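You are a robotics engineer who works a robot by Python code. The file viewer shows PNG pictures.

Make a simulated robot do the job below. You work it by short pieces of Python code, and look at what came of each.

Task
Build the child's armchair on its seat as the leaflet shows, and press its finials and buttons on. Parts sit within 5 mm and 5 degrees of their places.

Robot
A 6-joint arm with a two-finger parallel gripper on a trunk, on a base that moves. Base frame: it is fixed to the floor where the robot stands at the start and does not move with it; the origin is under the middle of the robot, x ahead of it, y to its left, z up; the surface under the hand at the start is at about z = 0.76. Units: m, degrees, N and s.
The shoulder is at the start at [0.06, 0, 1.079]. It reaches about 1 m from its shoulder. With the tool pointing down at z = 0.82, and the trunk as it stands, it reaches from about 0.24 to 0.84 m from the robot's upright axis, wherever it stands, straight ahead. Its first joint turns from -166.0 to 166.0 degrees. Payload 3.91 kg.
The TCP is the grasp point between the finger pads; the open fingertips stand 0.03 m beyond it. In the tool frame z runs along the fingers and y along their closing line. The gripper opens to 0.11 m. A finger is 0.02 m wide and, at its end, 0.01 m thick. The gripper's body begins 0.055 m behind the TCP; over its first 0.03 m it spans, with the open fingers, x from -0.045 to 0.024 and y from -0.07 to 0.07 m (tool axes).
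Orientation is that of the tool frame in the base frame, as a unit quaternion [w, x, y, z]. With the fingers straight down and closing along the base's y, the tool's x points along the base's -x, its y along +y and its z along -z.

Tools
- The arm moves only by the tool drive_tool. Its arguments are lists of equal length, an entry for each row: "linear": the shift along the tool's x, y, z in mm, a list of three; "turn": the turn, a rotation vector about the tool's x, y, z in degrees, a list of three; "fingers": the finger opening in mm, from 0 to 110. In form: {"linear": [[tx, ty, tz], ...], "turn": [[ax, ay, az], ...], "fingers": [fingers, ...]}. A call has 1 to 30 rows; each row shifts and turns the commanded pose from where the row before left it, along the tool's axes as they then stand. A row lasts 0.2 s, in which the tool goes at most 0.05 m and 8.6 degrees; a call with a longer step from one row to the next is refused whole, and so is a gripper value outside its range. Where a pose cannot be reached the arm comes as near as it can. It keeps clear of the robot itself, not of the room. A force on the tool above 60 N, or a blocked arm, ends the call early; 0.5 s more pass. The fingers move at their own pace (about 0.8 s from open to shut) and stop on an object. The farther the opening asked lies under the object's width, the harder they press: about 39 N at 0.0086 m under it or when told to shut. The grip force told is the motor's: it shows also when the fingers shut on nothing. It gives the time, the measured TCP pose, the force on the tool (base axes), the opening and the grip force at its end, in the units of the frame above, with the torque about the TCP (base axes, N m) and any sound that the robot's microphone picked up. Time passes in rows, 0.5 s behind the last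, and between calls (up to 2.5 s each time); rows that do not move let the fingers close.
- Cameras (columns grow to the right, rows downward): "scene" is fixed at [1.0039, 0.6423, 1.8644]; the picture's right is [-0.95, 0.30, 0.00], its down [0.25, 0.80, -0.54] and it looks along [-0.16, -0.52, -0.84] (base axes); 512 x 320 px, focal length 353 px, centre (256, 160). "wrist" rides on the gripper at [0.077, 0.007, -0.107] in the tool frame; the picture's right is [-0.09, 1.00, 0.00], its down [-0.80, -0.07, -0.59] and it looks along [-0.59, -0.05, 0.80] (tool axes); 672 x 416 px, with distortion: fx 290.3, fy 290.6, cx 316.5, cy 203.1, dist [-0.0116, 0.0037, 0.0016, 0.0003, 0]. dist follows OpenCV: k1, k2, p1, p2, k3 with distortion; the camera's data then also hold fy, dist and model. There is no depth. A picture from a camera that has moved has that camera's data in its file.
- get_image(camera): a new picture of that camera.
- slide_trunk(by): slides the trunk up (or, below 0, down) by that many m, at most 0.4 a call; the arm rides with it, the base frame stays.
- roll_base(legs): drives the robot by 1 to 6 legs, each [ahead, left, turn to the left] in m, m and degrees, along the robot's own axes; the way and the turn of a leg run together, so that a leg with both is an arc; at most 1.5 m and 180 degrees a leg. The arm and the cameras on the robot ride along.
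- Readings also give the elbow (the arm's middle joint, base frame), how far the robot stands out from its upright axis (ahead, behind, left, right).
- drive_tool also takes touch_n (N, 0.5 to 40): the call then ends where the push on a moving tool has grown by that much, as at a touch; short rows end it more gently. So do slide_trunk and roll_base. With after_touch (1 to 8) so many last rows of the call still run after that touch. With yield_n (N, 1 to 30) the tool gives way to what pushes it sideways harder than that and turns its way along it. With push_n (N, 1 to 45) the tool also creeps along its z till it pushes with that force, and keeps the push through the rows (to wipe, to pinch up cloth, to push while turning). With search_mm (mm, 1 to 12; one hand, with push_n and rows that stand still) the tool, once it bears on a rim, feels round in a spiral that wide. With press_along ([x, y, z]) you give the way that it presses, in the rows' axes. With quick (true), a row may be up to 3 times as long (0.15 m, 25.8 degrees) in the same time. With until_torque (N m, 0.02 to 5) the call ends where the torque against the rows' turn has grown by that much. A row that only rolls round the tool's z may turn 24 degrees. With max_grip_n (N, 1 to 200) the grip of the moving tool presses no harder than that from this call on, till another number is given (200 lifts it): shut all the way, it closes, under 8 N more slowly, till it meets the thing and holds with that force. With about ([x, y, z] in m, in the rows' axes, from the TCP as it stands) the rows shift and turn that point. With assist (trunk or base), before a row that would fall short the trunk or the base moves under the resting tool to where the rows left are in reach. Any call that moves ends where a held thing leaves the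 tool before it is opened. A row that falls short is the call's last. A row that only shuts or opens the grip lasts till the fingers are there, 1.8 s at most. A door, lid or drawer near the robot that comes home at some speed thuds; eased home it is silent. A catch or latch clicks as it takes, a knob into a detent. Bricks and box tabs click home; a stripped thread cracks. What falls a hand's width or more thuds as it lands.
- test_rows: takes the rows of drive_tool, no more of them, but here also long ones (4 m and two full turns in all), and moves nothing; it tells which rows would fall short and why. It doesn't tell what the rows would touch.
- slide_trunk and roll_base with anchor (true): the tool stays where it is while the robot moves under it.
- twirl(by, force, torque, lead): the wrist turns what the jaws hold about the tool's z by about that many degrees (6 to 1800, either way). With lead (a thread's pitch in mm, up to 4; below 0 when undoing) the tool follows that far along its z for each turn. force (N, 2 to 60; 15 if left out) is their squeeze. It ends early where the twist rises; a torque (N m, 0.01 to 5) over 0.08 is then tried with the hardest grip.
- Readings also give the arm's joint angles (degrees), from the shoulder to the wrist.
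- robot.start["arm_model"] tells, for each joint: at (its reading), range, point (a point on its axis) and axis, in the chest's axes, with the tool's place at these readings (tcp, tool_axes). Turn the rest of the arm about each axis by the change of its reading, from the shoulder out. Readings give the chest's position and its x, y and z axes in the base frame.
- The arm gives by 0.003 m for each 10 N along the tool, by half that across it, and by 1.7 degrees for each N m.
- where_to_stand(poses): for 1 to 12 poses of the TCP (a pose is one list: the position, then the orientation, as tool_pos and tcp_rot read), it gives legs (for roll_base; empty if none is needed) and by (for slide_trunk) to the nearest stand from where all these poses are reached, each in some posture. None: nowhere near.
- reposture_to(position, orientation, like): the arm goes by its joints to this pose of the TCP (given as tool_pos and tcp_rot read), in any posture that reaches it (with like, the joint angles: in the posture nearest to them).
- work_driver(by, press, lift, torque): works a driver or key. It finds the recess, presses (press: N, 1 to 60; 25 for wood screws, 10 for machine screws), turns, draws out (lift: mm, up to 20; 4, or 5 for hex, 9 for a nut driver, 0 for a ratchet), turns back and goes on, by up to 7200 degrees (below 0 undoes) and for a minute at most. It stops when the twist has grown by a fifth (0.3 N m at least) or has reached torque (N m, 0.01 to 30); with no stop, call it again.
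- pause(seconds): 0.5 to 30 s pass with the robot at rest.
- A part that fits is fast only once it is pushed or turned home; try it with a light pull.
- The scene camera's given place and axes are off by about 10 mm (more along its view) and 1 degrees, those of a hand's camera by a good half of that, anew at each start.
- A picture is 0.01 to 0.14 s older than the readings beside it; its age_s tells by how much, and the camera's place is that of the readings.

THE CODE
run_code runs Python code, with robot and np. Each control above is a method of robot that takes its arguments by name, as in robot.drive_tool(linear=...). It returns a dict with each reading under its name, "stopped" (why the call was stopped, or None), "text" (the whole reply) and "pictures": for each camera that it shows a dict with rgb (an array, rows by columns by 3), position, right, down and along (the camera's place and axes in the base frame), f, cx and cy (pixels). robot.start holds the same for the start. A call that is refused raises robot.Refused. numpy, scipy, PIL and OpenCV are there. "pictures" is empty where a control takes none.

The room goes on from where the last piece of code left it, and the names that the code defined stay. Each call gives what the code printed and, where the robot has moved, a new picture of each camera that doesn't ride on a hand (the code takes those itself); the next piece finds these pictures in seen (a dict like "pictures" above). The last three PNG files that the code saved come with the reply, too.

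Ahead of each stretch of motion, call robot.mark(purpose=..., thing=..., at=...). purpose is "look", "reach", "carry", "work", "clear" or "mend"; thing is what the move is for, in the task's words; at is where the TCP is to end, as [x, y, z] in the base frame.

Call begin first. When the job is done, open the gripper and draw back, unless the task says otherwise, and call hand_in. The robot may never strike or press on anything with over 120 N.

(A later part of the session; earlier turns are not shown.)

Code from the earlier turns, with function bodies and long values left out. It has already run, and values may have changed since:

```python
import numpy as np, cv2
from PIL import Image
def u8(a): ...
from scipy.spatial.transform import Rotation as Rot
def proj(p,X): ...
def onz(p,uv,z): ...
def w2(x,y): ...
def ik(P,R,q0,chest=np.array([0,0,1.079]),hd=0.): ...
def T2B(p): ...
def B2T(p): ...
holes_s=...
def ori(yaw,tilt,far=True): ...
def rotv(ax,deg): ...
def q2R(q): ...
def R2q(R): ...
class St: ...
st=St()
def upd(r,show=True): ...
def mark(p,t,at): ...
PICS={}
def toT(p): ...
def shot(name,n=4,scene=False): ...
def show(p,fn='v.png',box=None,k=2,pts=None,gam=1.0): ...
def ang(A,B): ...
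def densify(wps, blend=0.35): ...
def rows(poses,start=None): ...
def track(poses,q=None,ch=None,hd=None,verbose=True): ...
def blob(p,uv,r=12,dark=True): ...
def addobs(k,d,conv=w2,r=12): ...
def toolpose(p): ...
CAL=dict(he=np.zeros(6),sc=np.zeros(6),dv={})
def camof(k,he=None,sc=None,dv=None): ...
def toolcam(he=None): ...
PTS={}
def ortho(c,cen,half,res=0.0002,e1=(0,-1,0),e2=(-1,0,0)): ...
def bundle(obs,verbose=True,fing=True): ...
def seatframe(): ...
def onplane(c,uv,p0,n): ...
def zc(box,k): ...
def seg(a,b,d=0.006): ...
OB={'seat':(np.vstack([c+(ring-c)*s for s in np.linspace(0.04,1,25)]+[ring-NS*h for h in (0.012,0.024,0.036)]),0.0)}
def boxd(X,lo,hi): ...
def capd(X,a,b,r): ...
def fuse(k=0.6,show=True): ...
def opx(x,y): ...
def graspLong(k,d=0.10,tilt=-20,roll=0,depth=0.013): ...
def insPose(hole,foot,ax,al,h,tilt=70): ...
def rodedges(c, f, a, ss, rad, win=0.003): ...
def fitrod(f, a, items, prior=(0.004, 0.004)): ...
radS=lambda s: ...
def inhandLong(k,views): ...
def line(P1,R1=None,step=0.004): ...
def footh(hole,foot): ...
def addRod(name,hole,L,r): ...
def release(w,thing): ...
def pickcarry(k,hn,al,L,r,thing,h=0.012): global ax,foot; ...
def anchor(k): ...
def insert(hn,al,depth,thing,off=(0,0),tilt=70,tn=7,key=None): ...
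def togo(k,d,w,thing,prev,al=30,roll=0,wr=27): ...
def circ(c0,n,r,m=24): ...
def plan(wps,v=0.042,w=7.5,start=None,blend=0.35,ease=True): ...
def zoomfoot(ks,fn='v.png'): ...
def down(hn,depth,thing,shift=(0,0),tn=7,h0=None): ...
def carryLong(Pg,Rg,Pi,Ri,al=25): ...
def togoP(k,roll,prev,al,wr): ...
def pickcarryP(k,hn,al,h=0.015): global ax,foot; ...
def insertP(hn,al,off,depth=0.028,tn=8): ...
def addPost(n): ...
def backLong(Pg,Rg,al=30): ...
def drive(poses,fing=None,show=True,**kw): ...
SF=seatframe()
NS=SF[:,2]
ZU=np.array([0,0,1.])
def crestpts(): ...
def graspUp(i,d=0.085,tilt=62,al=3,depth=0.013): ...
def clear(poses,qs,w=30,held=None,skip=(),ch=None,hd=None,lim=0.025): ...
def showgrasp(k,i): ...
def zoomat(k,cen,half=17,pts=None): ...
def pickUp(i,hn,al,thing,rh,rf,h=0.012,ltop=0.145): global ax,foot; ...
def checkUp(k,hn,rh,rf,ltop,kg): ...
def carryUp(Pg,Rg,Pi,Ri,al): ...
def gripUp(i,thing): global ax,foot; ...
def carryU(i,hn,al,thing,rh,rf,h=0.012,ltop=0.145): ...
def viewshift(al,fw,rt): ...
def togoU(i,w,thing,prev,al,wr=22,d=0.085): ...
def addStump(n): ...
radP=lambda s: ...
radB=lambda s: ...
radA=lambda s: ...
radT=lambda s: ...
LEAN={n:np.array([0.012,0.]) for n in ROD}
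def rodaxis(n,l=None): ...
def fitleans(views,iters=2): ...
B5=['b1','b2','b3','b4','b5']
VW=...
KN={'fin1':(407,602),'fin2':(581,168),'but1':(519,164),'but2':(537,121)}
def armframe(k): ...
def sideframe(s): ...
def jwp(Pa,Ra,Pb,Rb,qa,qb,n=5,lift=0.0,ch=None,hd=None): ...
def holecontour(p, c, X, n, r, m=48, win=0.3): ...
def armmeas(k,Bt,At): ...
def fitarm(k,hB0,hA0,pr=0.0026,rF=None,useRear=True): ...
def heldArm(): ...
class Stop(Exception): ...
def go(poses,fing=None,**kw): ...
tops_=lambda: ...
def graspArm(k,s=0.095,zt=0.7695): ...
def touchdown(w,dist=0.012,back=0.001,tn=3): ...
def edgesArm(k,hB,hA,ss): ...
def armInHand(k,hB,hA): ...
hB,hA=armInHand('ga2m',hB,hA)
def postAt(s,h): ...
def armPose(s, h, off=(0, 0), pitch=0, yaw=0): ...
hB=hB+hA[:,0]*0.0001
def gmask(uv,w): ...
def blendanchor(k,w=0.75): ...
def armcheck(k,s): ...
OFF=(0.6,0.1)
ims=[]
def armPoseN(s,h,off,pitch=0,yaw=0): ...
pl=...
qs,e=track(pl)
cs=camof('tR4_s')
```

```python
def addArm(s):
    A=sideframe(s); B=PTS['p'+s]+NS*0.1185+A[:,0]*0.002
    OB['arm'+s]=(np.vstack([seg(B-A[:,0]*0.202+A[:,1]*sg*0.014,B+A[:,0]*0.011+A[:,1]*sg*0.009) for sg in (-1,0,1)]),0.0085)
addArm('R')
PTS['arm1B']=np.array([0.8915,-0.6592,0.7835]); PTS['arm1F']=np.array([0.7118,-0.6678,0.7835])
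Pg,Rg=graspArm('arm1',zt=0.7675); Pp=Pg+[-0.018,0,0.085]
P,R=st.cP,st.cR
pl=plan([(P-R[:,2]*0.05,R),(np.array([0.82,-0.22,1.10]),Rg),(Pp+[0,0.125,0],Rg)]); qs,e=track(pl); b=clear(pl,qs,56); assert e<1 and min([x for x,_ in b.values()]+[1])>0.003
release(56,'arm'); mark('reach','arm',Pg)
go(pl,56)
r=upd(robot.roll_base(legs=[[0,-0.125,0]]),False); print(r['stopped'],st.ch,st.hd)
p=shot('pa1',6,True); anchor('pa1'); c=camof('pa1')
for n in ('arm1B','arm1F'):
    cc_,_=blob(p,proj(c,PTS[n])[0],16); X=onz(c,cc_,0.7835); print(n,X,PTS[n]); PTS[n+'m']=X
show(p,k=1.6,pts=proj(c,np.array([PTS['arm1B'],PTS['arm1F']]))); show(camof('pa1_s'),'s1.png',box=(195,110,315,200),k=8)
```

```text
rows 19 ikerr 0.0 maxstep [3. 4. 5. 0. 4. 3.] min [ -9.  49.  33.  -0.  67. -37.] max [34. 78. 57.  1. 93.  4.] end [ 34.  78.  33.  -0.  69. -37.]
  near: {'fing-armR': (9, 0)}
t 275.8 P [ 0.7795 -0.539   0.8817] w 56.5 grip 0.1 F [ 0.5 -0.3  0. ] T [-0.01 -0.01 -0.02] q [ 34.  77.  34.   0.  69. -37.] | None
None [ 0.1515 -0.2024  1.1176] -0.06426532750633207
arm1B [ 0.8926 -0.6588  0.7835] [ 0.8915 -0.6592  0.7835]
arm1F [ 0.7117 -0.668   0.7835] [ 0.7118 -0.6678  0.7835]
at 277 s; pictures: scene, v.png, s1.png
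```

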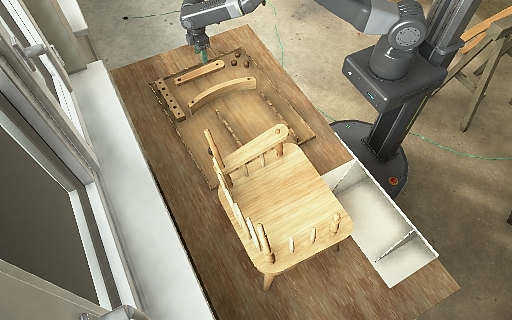

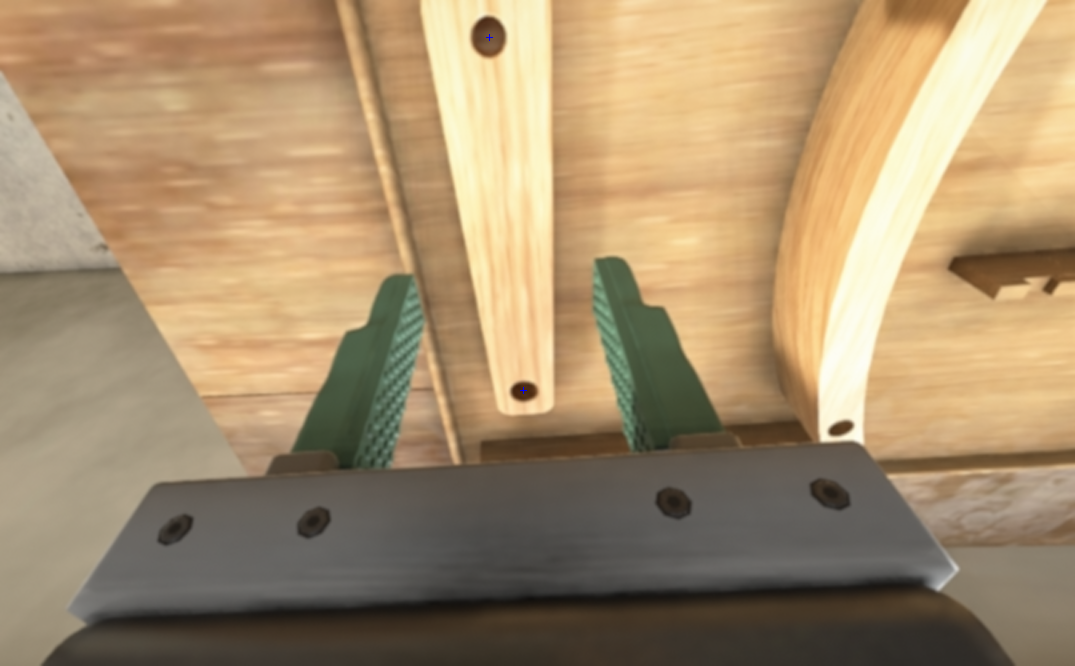

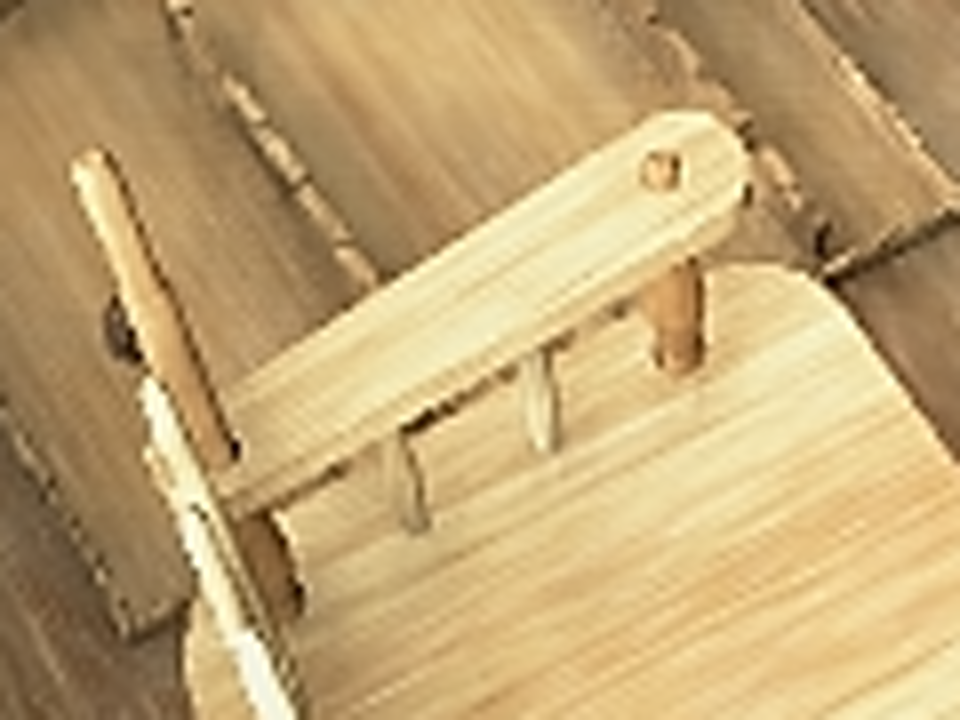

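```python
rim=[onz(c,np.array(u)/1.6,0.778) for u in ((378,100),(404,220))]; print(rim)
PTS['arm1B']=np.array([0.8920,-0.6590,0.7835]); PTS['arm1F']=np.array([0.7122,-0.6679,0.7835])
Pg,Rg=graspArm('arm1',zt=0.7685); B,A=armframe('arm1'); assert rim[1][1]<Pg[1]-0.041
pl=plan([(Pg+[0,0,0.03],Rg),(Pg,Rg)]); qs,e=track(pl); assert e<1
go(pl,54); fuse(); shot('ga1')
go([(st.cP,st.cR)],0); shot('ga1c')
cs=[camof(k) for k in ('ga1','ga1c')]
hB=np.mean([c['TR'].T@(B-c['TP']) for c in cs],0); hA=Rot.from_matrix([c['TR'].T@A for c in cs]).mean().as_matrix()
hB,hA=armInHand('ga1c',hB,hA); hB=hB+hA[:,0]*0.0001; print(hB)
OB.pop('arm1')
mark('carry','arm',armPoseN('L',0.108,(2,0))[0])
go(plan([(st.cP+ZU*0.012,st.cR)],v=0.006,ease=False),0); shot('ga1l'); armInHand('ga1l',hB,hA)
Image.fromarray(np.hstack([show(PICS[k],None,box=(170,0,470,300),k=2) for k in ('ga1','ga1c','ga1l')])).save('v.png')
```

```text
[array([ 0.7322, -0.7141,  0.778 ]), array([ 0.7842, -0.7124,  0.778 ])]
rows 6 ikerr 0.0 maxstep [0. 3. 3. 0. 1. 0.] min [ 33.  77.  24.  -0.  68. -37.] max [ 34.  88.  34.   0.  69. -36.] end [ 33.  88.  24.  -0.  68. -36.]
t 279.1 P [ 0.7979 -0.6644  0.7965] w 54.4 grip 0.1 F [ 0.5 -0.1  0.7] T [-0.01 -0.02 -0.02] q [ 33.  88.  24.   0.  68. -36.] | None
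    fused-cmd mm [ 0.5 -0.9  0. ] deg [ 0.03 -0.14  0.05]
t 280.2 P [ 0.7982 -0.6642  0.7961] w 40.0 grip 39.3 F [-0.   1.8  1.5] T [ 0.02 -0.    0.  ] q [ 33.  88.  24.   0.  68. -36.] | None
ga1c dz 0.4 dy -0.77 yaw 0.12 ds -0.02 w/ref [1.001 0.997 1.    1.005 1.006 1.011 1.006]
[-0.0947 -0.0002  0.0131]
t 281.3 P [ 0.7985 -0.6646  0.8081] w 40.0 grip 39.1 F [-0.6  0.8 -0.6] T [-0.03  0.01 -0.03] q [ 33.  86.  25.   0.  68. -36.] | None
ga1l dz -0.14 dy -0.02 yaw -0.0 ds -0.22 w/ref [0.998 0.993 0.994 1.001 1.001 1.006 0.999]
at 281 s; pictures: scene, v.png
```

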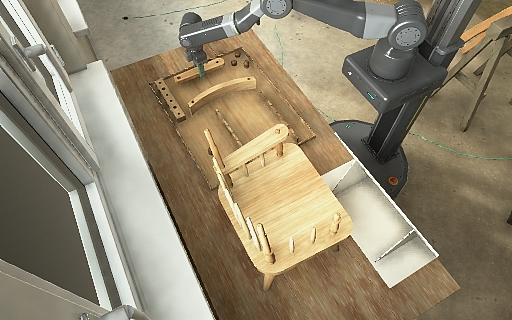

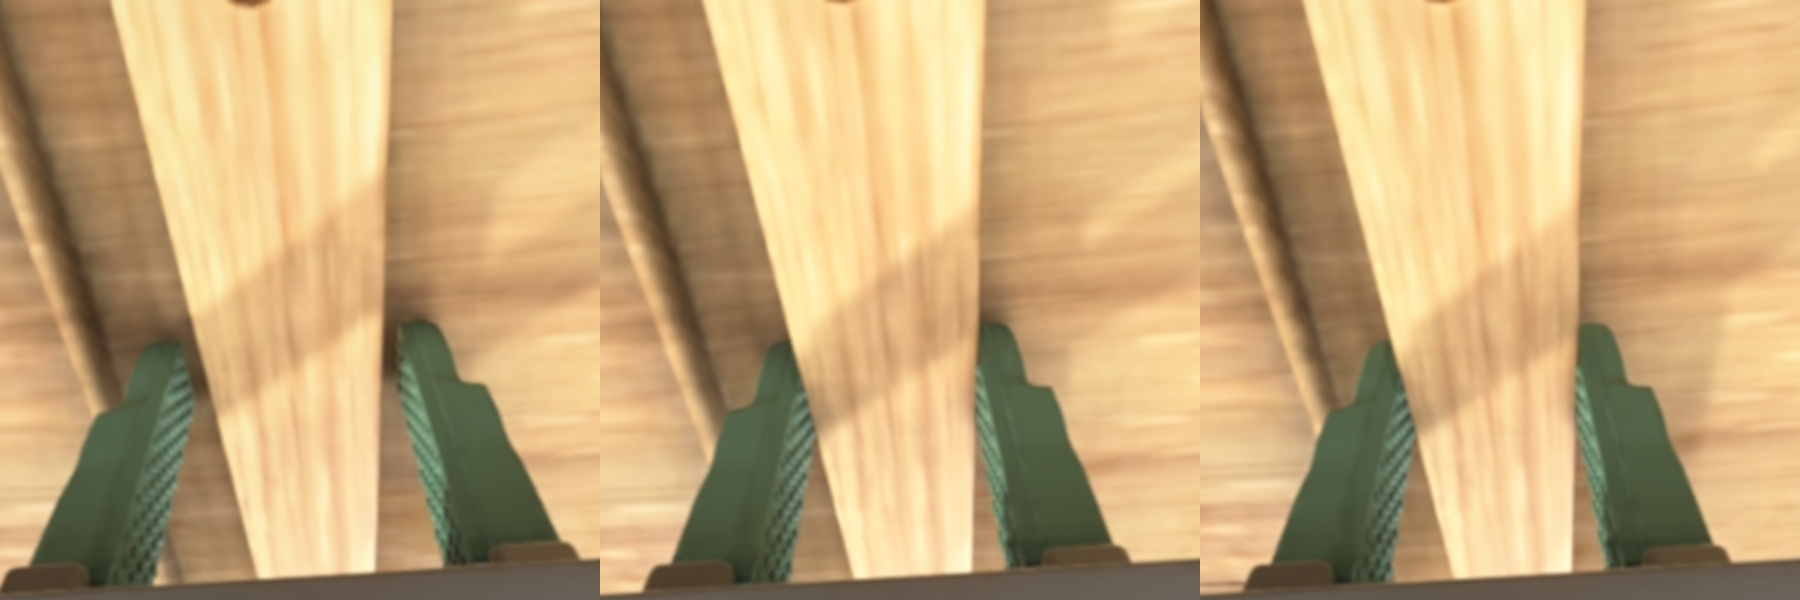

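```python
hB[0]=-0.0943
Pe,Re=armPose('L',0.309,(-75,-80),8); Pm=Pe+[0,-0.41,0]
pl=plan([(st.cP+[-0.01,0.005,0.085],st.cR),(Pm,Re)],v=0.035); qs,e=track(pl); b=clear(pl,qs,40,heldArm(),lim=0.03); assert e<1
sweep=[(Pm+[0,dv,0],Re) for dv in np.linspace(0,0.41,22)]
for (P_,R_),dv in list(zip(sweep,np.linspace(0,0.41,22)))[8::3]: clear([(P_,R_)],[qs[-1]]*2,40,heldArm(),ch=st.ch+[0,dv,0],lim=0.06)
go(pl,0)
r=upd(robot.roll_base(legs=[[0,0.41,0]]),False); print(r['stopped'],st.ch,st.hd,st.w); assert not r['stopped']
p=shot('tL1',6,True); anchor('tL1')
VW['tL1']=B5+['pL','aL1','aL2']; fitleans(VW,2); print((CAL['dv']['tL1'][:3]*1000).round(2),np.degrees(CAL['dv']['tL1'][3:]).round(2))
c=camof('tL1'); show(c,pts=proj(c,np.array([postAt('L',0.301),postAt('L',0.233),postAt('L',0.109),postAt('R',0.301)]+[rodaxis(n)[0]+rodaxis(n)[1]*0.252 for n in B5]+[rodaxis(n)[0]+rodaxis(n)[1]*0.12 for n in ('aL1','aL2')]+[PTS[n] for n in holes_s])))
```

```text
rows 22 ikerr 0.0 maxstep [2. 4. 4. 0. 3. 3.] min [ -1.  40.  25.  -1.  68. -36.] max [33. 86. 54.  0. 96.  6.] end [-1. 40. 42. -1. 96.  6.]
  near: {'fing-table': (26, 0), 'held0-table': (26, 0), 'held1-table': (25, 0), 'fing-rim': (19, 0), 'held0-rim': (27, 0)}
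  near: {}
  near: {'held1-pR': (54, 0)}
  near: {'held0-pR': (57, 0)}
  near: {}
  near: {}
t 286.9 P [ 0.8214 -0.2573  1.2803] w 40.0 grip 39.0 F [ 0.2  0.1 -1.7] T [ 0.01  0.01 -0.01] q [-1. 40. 42. -1. 96.  6.] | None
None [0.1516 0.2033 1.1171] -0.14628457440659481 40.0
aL1 lean mm/100mm [1.28 0.12] sd [0.34 0.35] 63
aL2 lean mm/100mm [1.33 0.1 ] sd [0.31 0.22] 102
aR1 lean mm/100mm [ 1.51 -0.79] sd [1.15 0.58] 29
aR2 lean mm/100mm [1.07 0.02] sd [0.52 0.25] 79
b1 lean mm/100mm [2.07 0.2 ] sd [0.23 0.17] 109
b2 lean mm/100mm [2.01 0.22] sd [0.21 0.21] 136
b3 lean mm/100mm [1.95 0.14] sd [0.17 0.21] 132
b4 lean mm/100mm [1.91 0.  ] sd [0.14 0.14] 141
b5 lean mm/100mm [ 1.66 -0.33] sd [0.18 0.11] 128
pL lean mm/100mm [2.62 0.17] sd [0.25 0.13] 58
pR lean mm/100mm [ 2.15 -0.61] sd [0.27 0.15] 33
stL lean mm/100mm [0.78 0.06] sd [0.52 1.98] 4
median res px 0.18083659522619835
[ 0.36 -0.21 -0.04] [ 0.02 -0.01  0.  ]
at 289 s; pictures: scene, v.png
```

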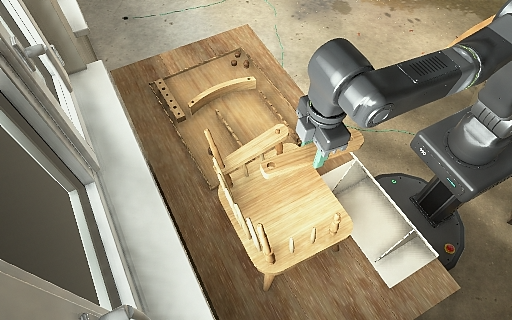

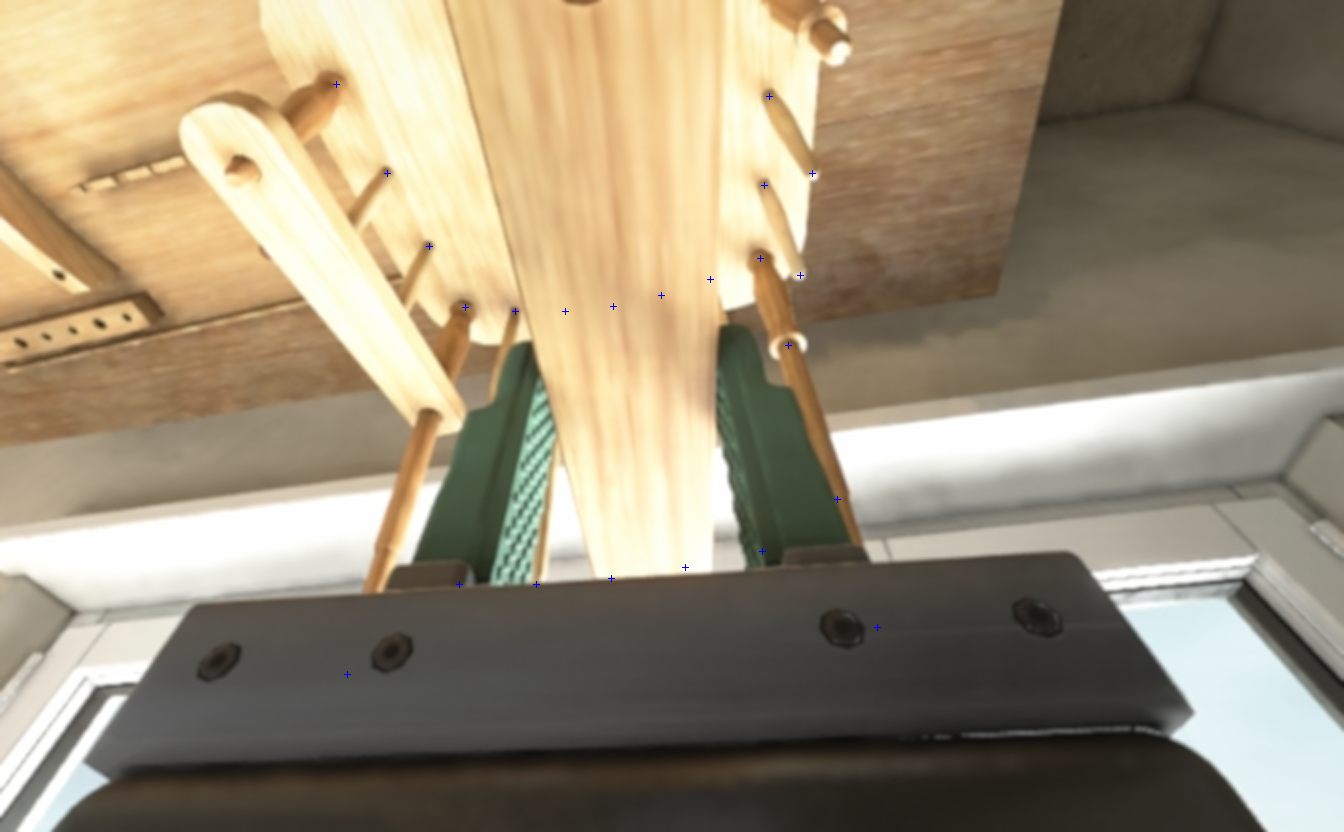

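```python
print('stL tip',(SF.T@(onplane(c,w2(840,49),PTS['stL']+NS*0.14,NS)-PTS['stL'])*1000).round(1))
anchor('tL1'); LEAN['pL']=np.array([0.026,0.0012])
pl=plan([armPose('L',0.309,pitch=8)],v=0.035); qs,e=track(pl); assert e<1
go(pl,0); fuse()
mark('work','arm',armPoseN('L',0.108,(2,0))[0])
pl=plan([armPose('L',0.308,pitch=8),armPose('L',0.299,pitch=6),armPose('L',0.283,pitch=3)],v=0.0045,w=1,ease=False); qs,e=track(pl); assert e<1
r=drive(pl,0,touch_n=2); armcheck('tL2','L')
```

```text
stL tip [  1.2   0.4 140. ]
rows 7 ikerr 0.0 maxstep [2. 4. 6. 0. 2. 2.] min [-8. 40. 19. -1. 96.  6.] max [ -1.  53.  42.  -1. 106.  13.] end [ -8.  53.  19.  -1. 106.  13.]
t 291.3 P [0.8952 0.2333 1.2728] w 40.0 grip 39.3 F [ 1.5  0.1 -1.3] T [-0.   -0.02 -0.03] q [ -8.  53.  20.  -1. 105.  12.] | None
    fused-cmd mm [-0.4  1.   0.2] deg [0.13 0.01 0.1 ]
rows 6 ikerr 0.0 maxstep [0. 1. 1. 0. 1. 0.] min [ -8.  53.  16.  -1. 105.  12.] max [ -8.  56.  20.   0. 111.  13.] end [ -8.  56.  16.   0. 111.  13.]
t 293.0 P [0.893  0.2343 1.2557] w 40.0 grip 38.9 F [ 0.   1.1 -0.6] T [-0.01 -0.04  0.  ] q [ -8.  56.  16.   0. 111.  12.] | None
top of arm at h 300.7 hole-post [-1.6  1.3  0.1] cmd [-0.7  0.  -0.7] T [-0.01 -0.04  0.  ]
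at 293 s; pictures: scene, v.png
```

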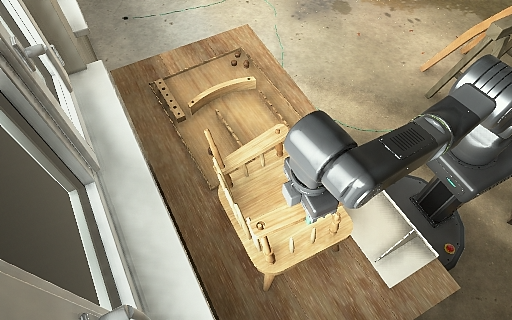

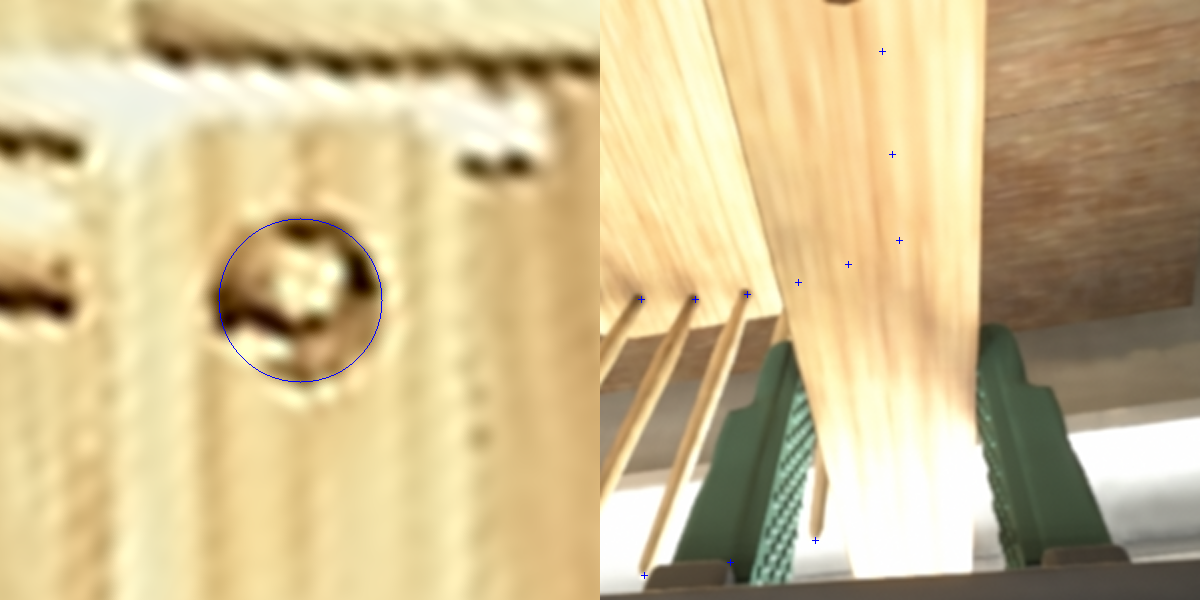

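```python
OFF=(1.4,-0.9)
pl=plan([armPose('L',0.255,OFF,pitch=0),armPose('L',0.240,OFF,pitch=-0.7)],v=0.005,w=1,ease=False)
pl+=plan([armPose('L',0.228,OFF,pitch=-0.7)],v=0.002,ease=False,start=pl[-1]); qs,e=track(pl); assert e<1
r=drive(pl,0,touch_n=1.5); armcheck('tL3','L'); armInHand('tL3',hB,hA);
```

```text
rows 14 ikerr 0.0 maxstep [0. 0. 1. 0. 1. 0.] min [ -8.  56.  16.   0. 107.  12.] max [ -8.  58.  22.   1. 111.  13.] end [ -8.  57.  22.   1. 107.  12.]
t 296.1 P [0.8897 0.2322 1.2059] w 40.0 grip 39.1 F [ 1.4 -0.3 -1.8] T [ 0.01 -0.04  0.  ] q [ -8.  57.  22.   1. 107.  13.] | None
top of arm at h 245.1 hole-post [0.8 0.1 0.1] cmd [ 1.3 -0.9 -0.1] T [ 0.01 -0.04  0.  ]
tL3 dz 1.08 dy 0.1 yaw -0.03 ds 0.18 w/ref [1.005 1.001 1.006 1.005 1.007 1.058 0.988]
at 296 s; pictures: scene, v.png
```

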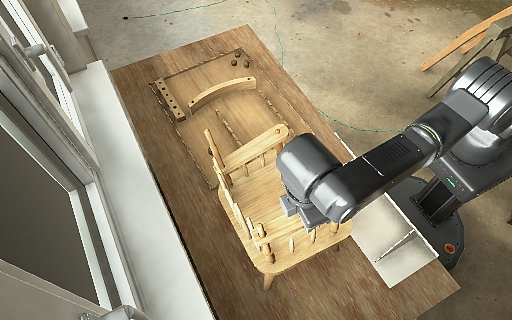

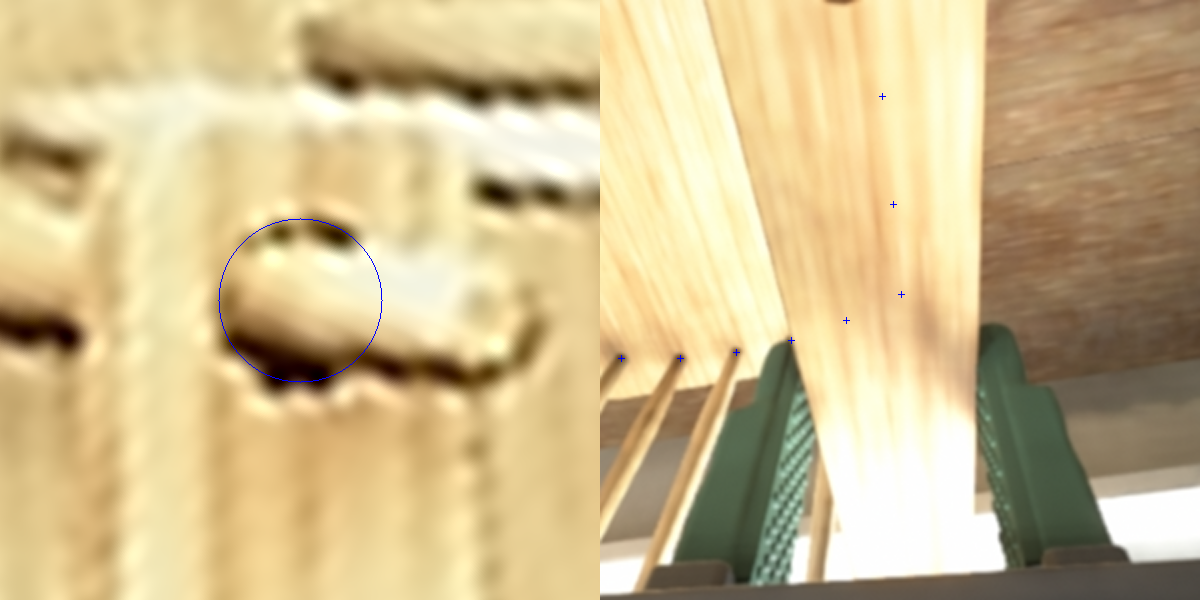

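```python
pl=plan([armPoseN('L',0.20,(5.8,-0.6),-0.3),armPoseN('L',0.146,(3.1,-0.5)),armPoseN('L',0.126,(2.6,-0.4)),armPoseN('L',0.104,(2.4,-0.5))],v=0.005,w=1,ease=False); qs,e=track(pl); assert e<1
clear(pl,qs,40,skip=('aL1','aL2','stL','stLv'))
r=drive(pl,0,touch_n=2.5); armcheck('tL4','L')
show(PICS['tL4'],'g.png',k=1.6); cs=camof('tL4_s'); show(cs,'s1.png',box=(235,190,365,280),k=9)
```

```text
rows 26 ikerr 0.0 maxstep [0. 0. 1. 0. 1. 0.] min [-8. 55. 22.  1. 86. 12.] max [ -8.  57.  43.   1. 107.  13.] end [-8. 56. 43.  1. 86. 12.]
  near: {}
t 301.9 P [0.873  0.2323 1.0889] w 40.0 grip 38.9 F [ 0.3 -0.2  1. ] T [0.01 0.02 0.04] q [-8. 56. 43.  0. 87. 13.] | stopped in row 26: the force on the tool changed by as much as was asked; the commanded po
top of arm at h 127.8 hole-post [-0.5 -0.3  0. ] cmd [-1.2 -0.6 -0.1] T [0.01 0.02 0.04]
at 302 s; pictures: scene, v.png, g.png, s1.png
```

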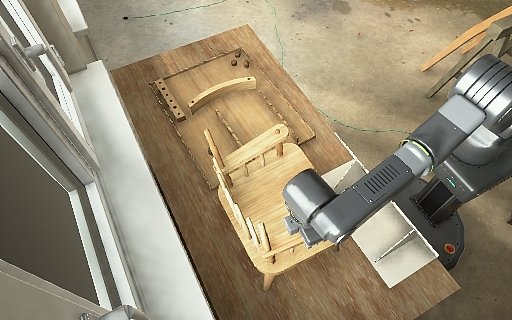

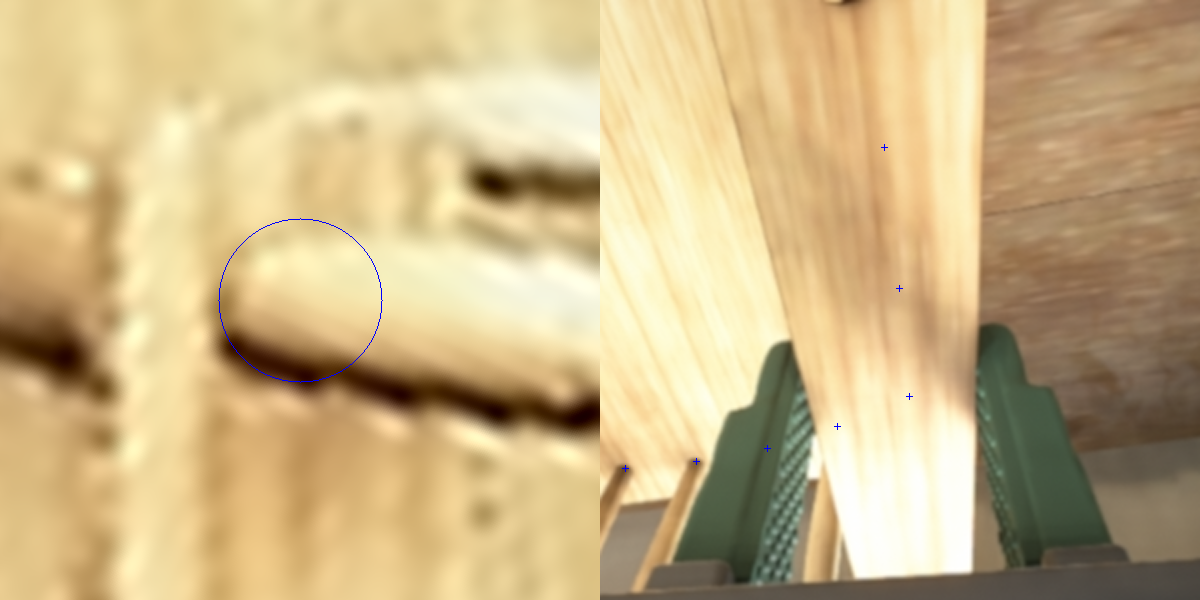

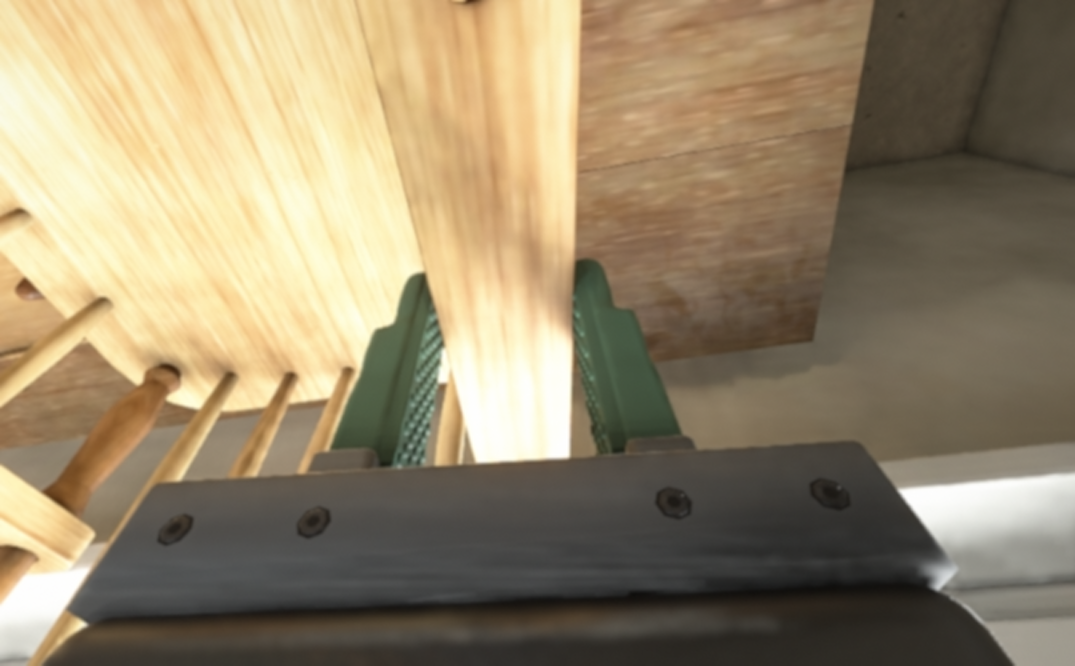

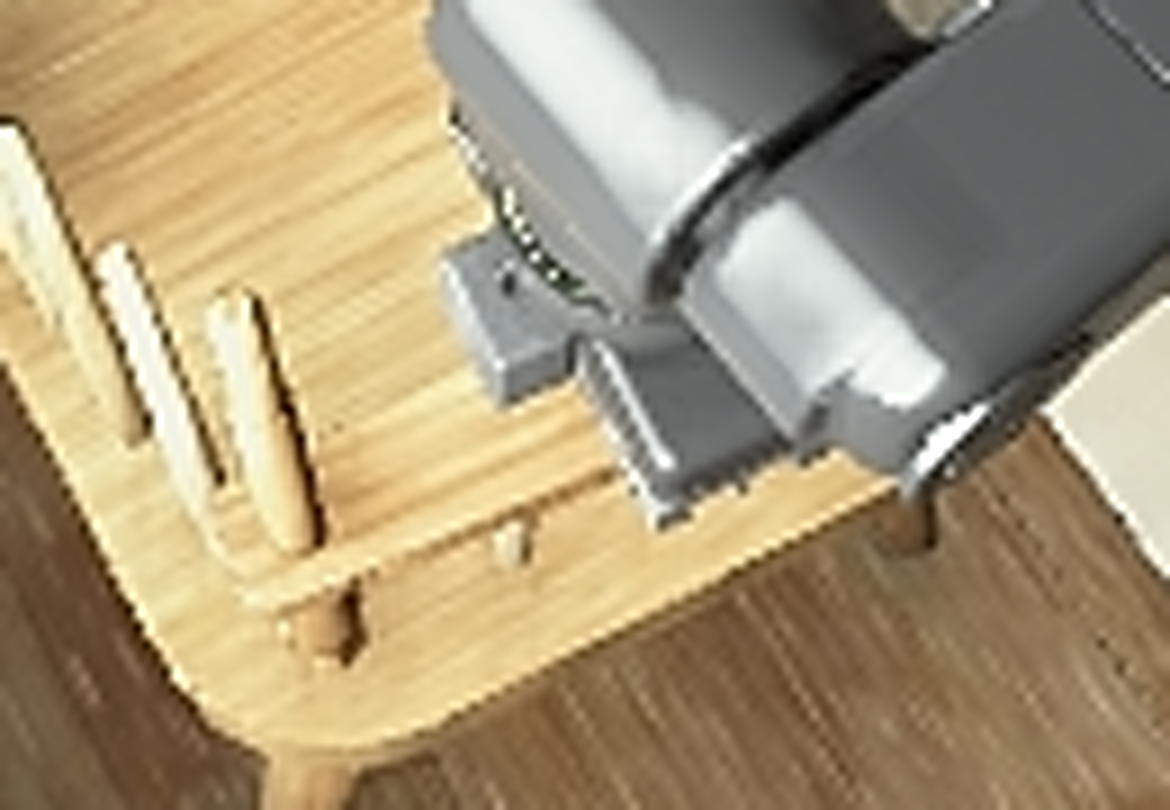

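```python
addArm('L')
a=show(PICS['w4'],None,box=(525,210,620,275),k=8); b=show(PICS['w0'],None,box=(0,200,65,265),k=8); 
c=show(PICS['pa2'],None,box=(595,225,660,290),k=8)
d=show(PICS['u1'],None,box=(68,200,133,265),k=8); e=show(PICS['w4'],None,box=(280,0,345,65),k=8); f=show(PICS['tL4_s'],None,box=(222,43,263,75),k=16)
Image.fromarray(np.vstack([np.hstack([a,b,c])[:512,:1696],np.hstack([d[:512],e[:512],f])[:512,:1696]])).save('v.png')
show(PICS['leaf'] if 'leaf' in PICS else PICS['w1'],'g.png',box=(130,0,440,130),k=5)
```

```text
at 302 s; pictures: v.png, g.png
```

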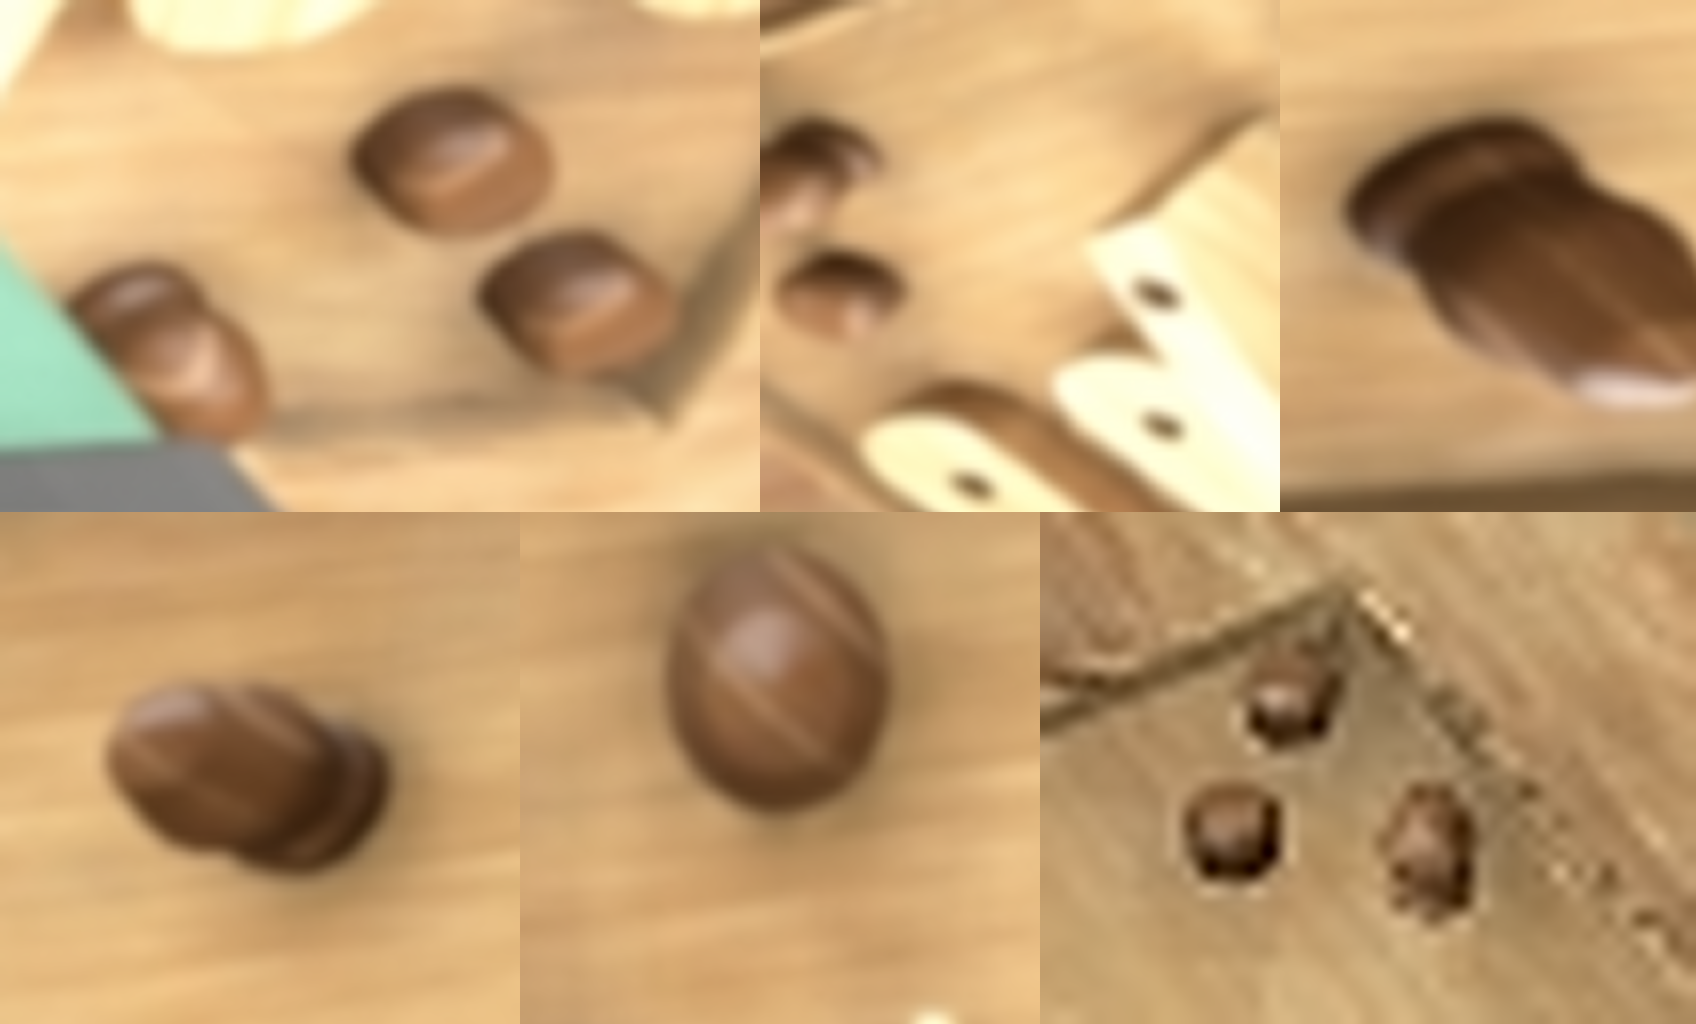

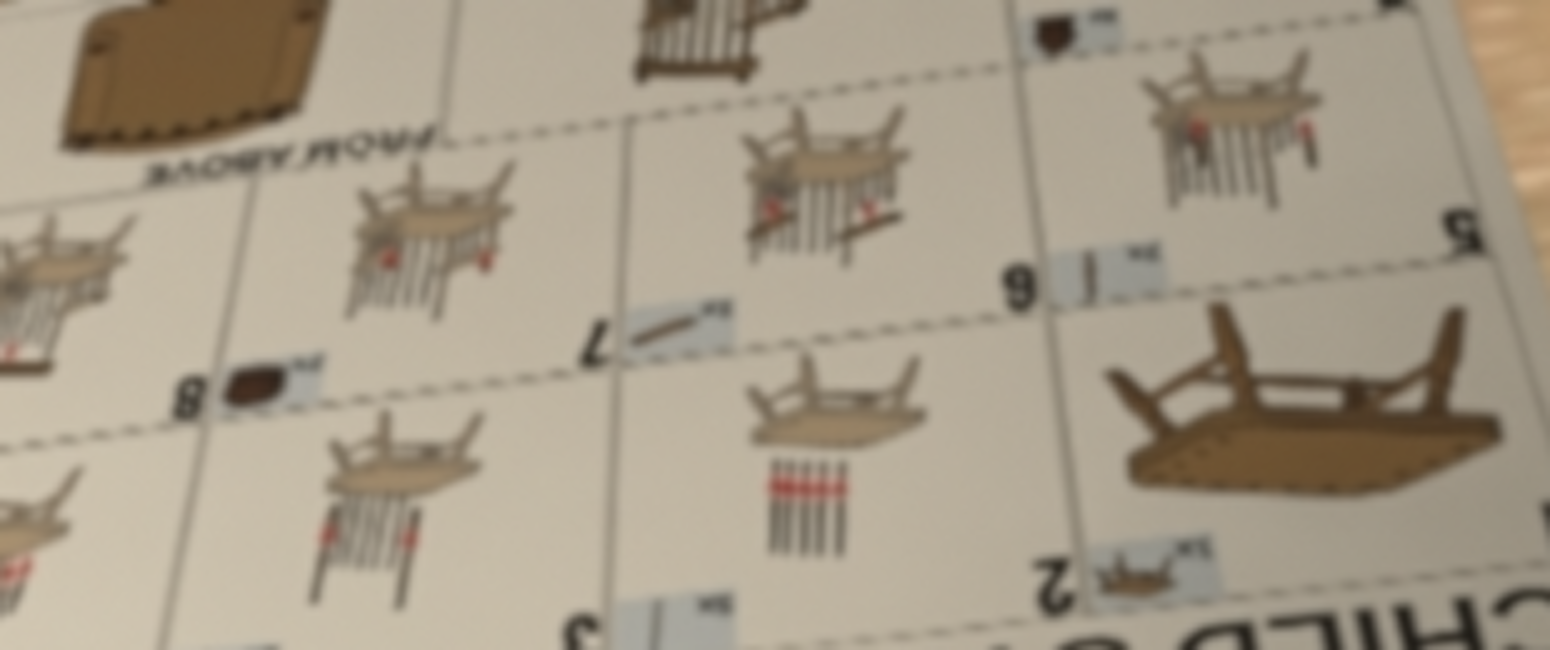

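```python
P,R=st.cP,st.cR; R0=ori(0,0,False)
pl=plan([(P-R[:,2]*0.04,R),(np.array([0.80,0.20,1.16]),R0)]); qs,e=track(pl); b=clear(pl,qs,56); assert e<1 and min([x for x,_ in b.values()]+[1])>0.003
release(56,'arm'); mark('reach','button',np.array([0.642,-0.647,0.797]))
go(pl,56); shot('aLtop',4)
r=upd(robot.roll_base(legs=[[0,-0.335,0]]),False); print(r['stopped'],st.ch,st.hd); assert not r['stopped']
shot('aRtop',4,True); anchor('aRtop')
Pp=np.array([0.635,-0.645,0.86])
pl=plan([(np.array([0.70,-0.45,1.02]),R0),(Pp,R0)]); qs,e=track(pl); b=clear(pl,qs,56); assert e<1 and min([x for x,_ in b.values()]+[1])>0.003
go(pl,44); fuse(); p=shot('pb1',6)
show(p,pts=proj(camof('pb1'),np.array([PTS[n+'0'] for n in KN])))
Image.fromarray(np.hstack([show(PICS[k],None,box=(200,0,560,300),k=2.3) for k in ('aLtop','aRtop')])).save('g.png')
show(PICS['aRtop_s'],'s1.png',box=(195,110,365,290),k=6)
```

```text
rows 7 ikerr 0.0 maxstep [1. 6. 9. 0. 5. 2.] min [-8. 40. 39. -0. 80.  6.] max [-6. 56. 60.  1. 91. 13.] end [-6. 40. 60. -0. 80.  6.]
  near: {'fing-armL': (9, 0)}
t 304.4 P [0.8004 0.2008 1.1598] w 56.4 grip 0.2 F [-0.4 -0.4  0.5] T [0.06 0.02 0.02] q [-6. 40. 60.  0. 80.  6.] | None
None [ 0.1522 -0.1308  1.1169] -0.1406575341420595
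rows 19 ikerr 0.0 maxstep [4. 4. 4. 0. 3. 4.] min [ -6.  39.  53.  -0.  56. -45.] max [45. 71. 72.  0. 80.  6.] end [ 45.  71.  53.  -0.  56. -45.]
  near: {}
t 311.3 P [ 0.6357 -0.6464  0.8596] w 44.0 grip 0.1 F [-0.3 -0.  -0.3] T [ 0.03 -0.01  0.  ] q [ 45.  71.  52.   0.  57. -45.] | None
    fused-cmd mm [ 1.4 -0.9  0. ] deg [ 0.09  0.04 -0.13]
at 311 s; pictures: scene, v.png, g.png, s1.png
```

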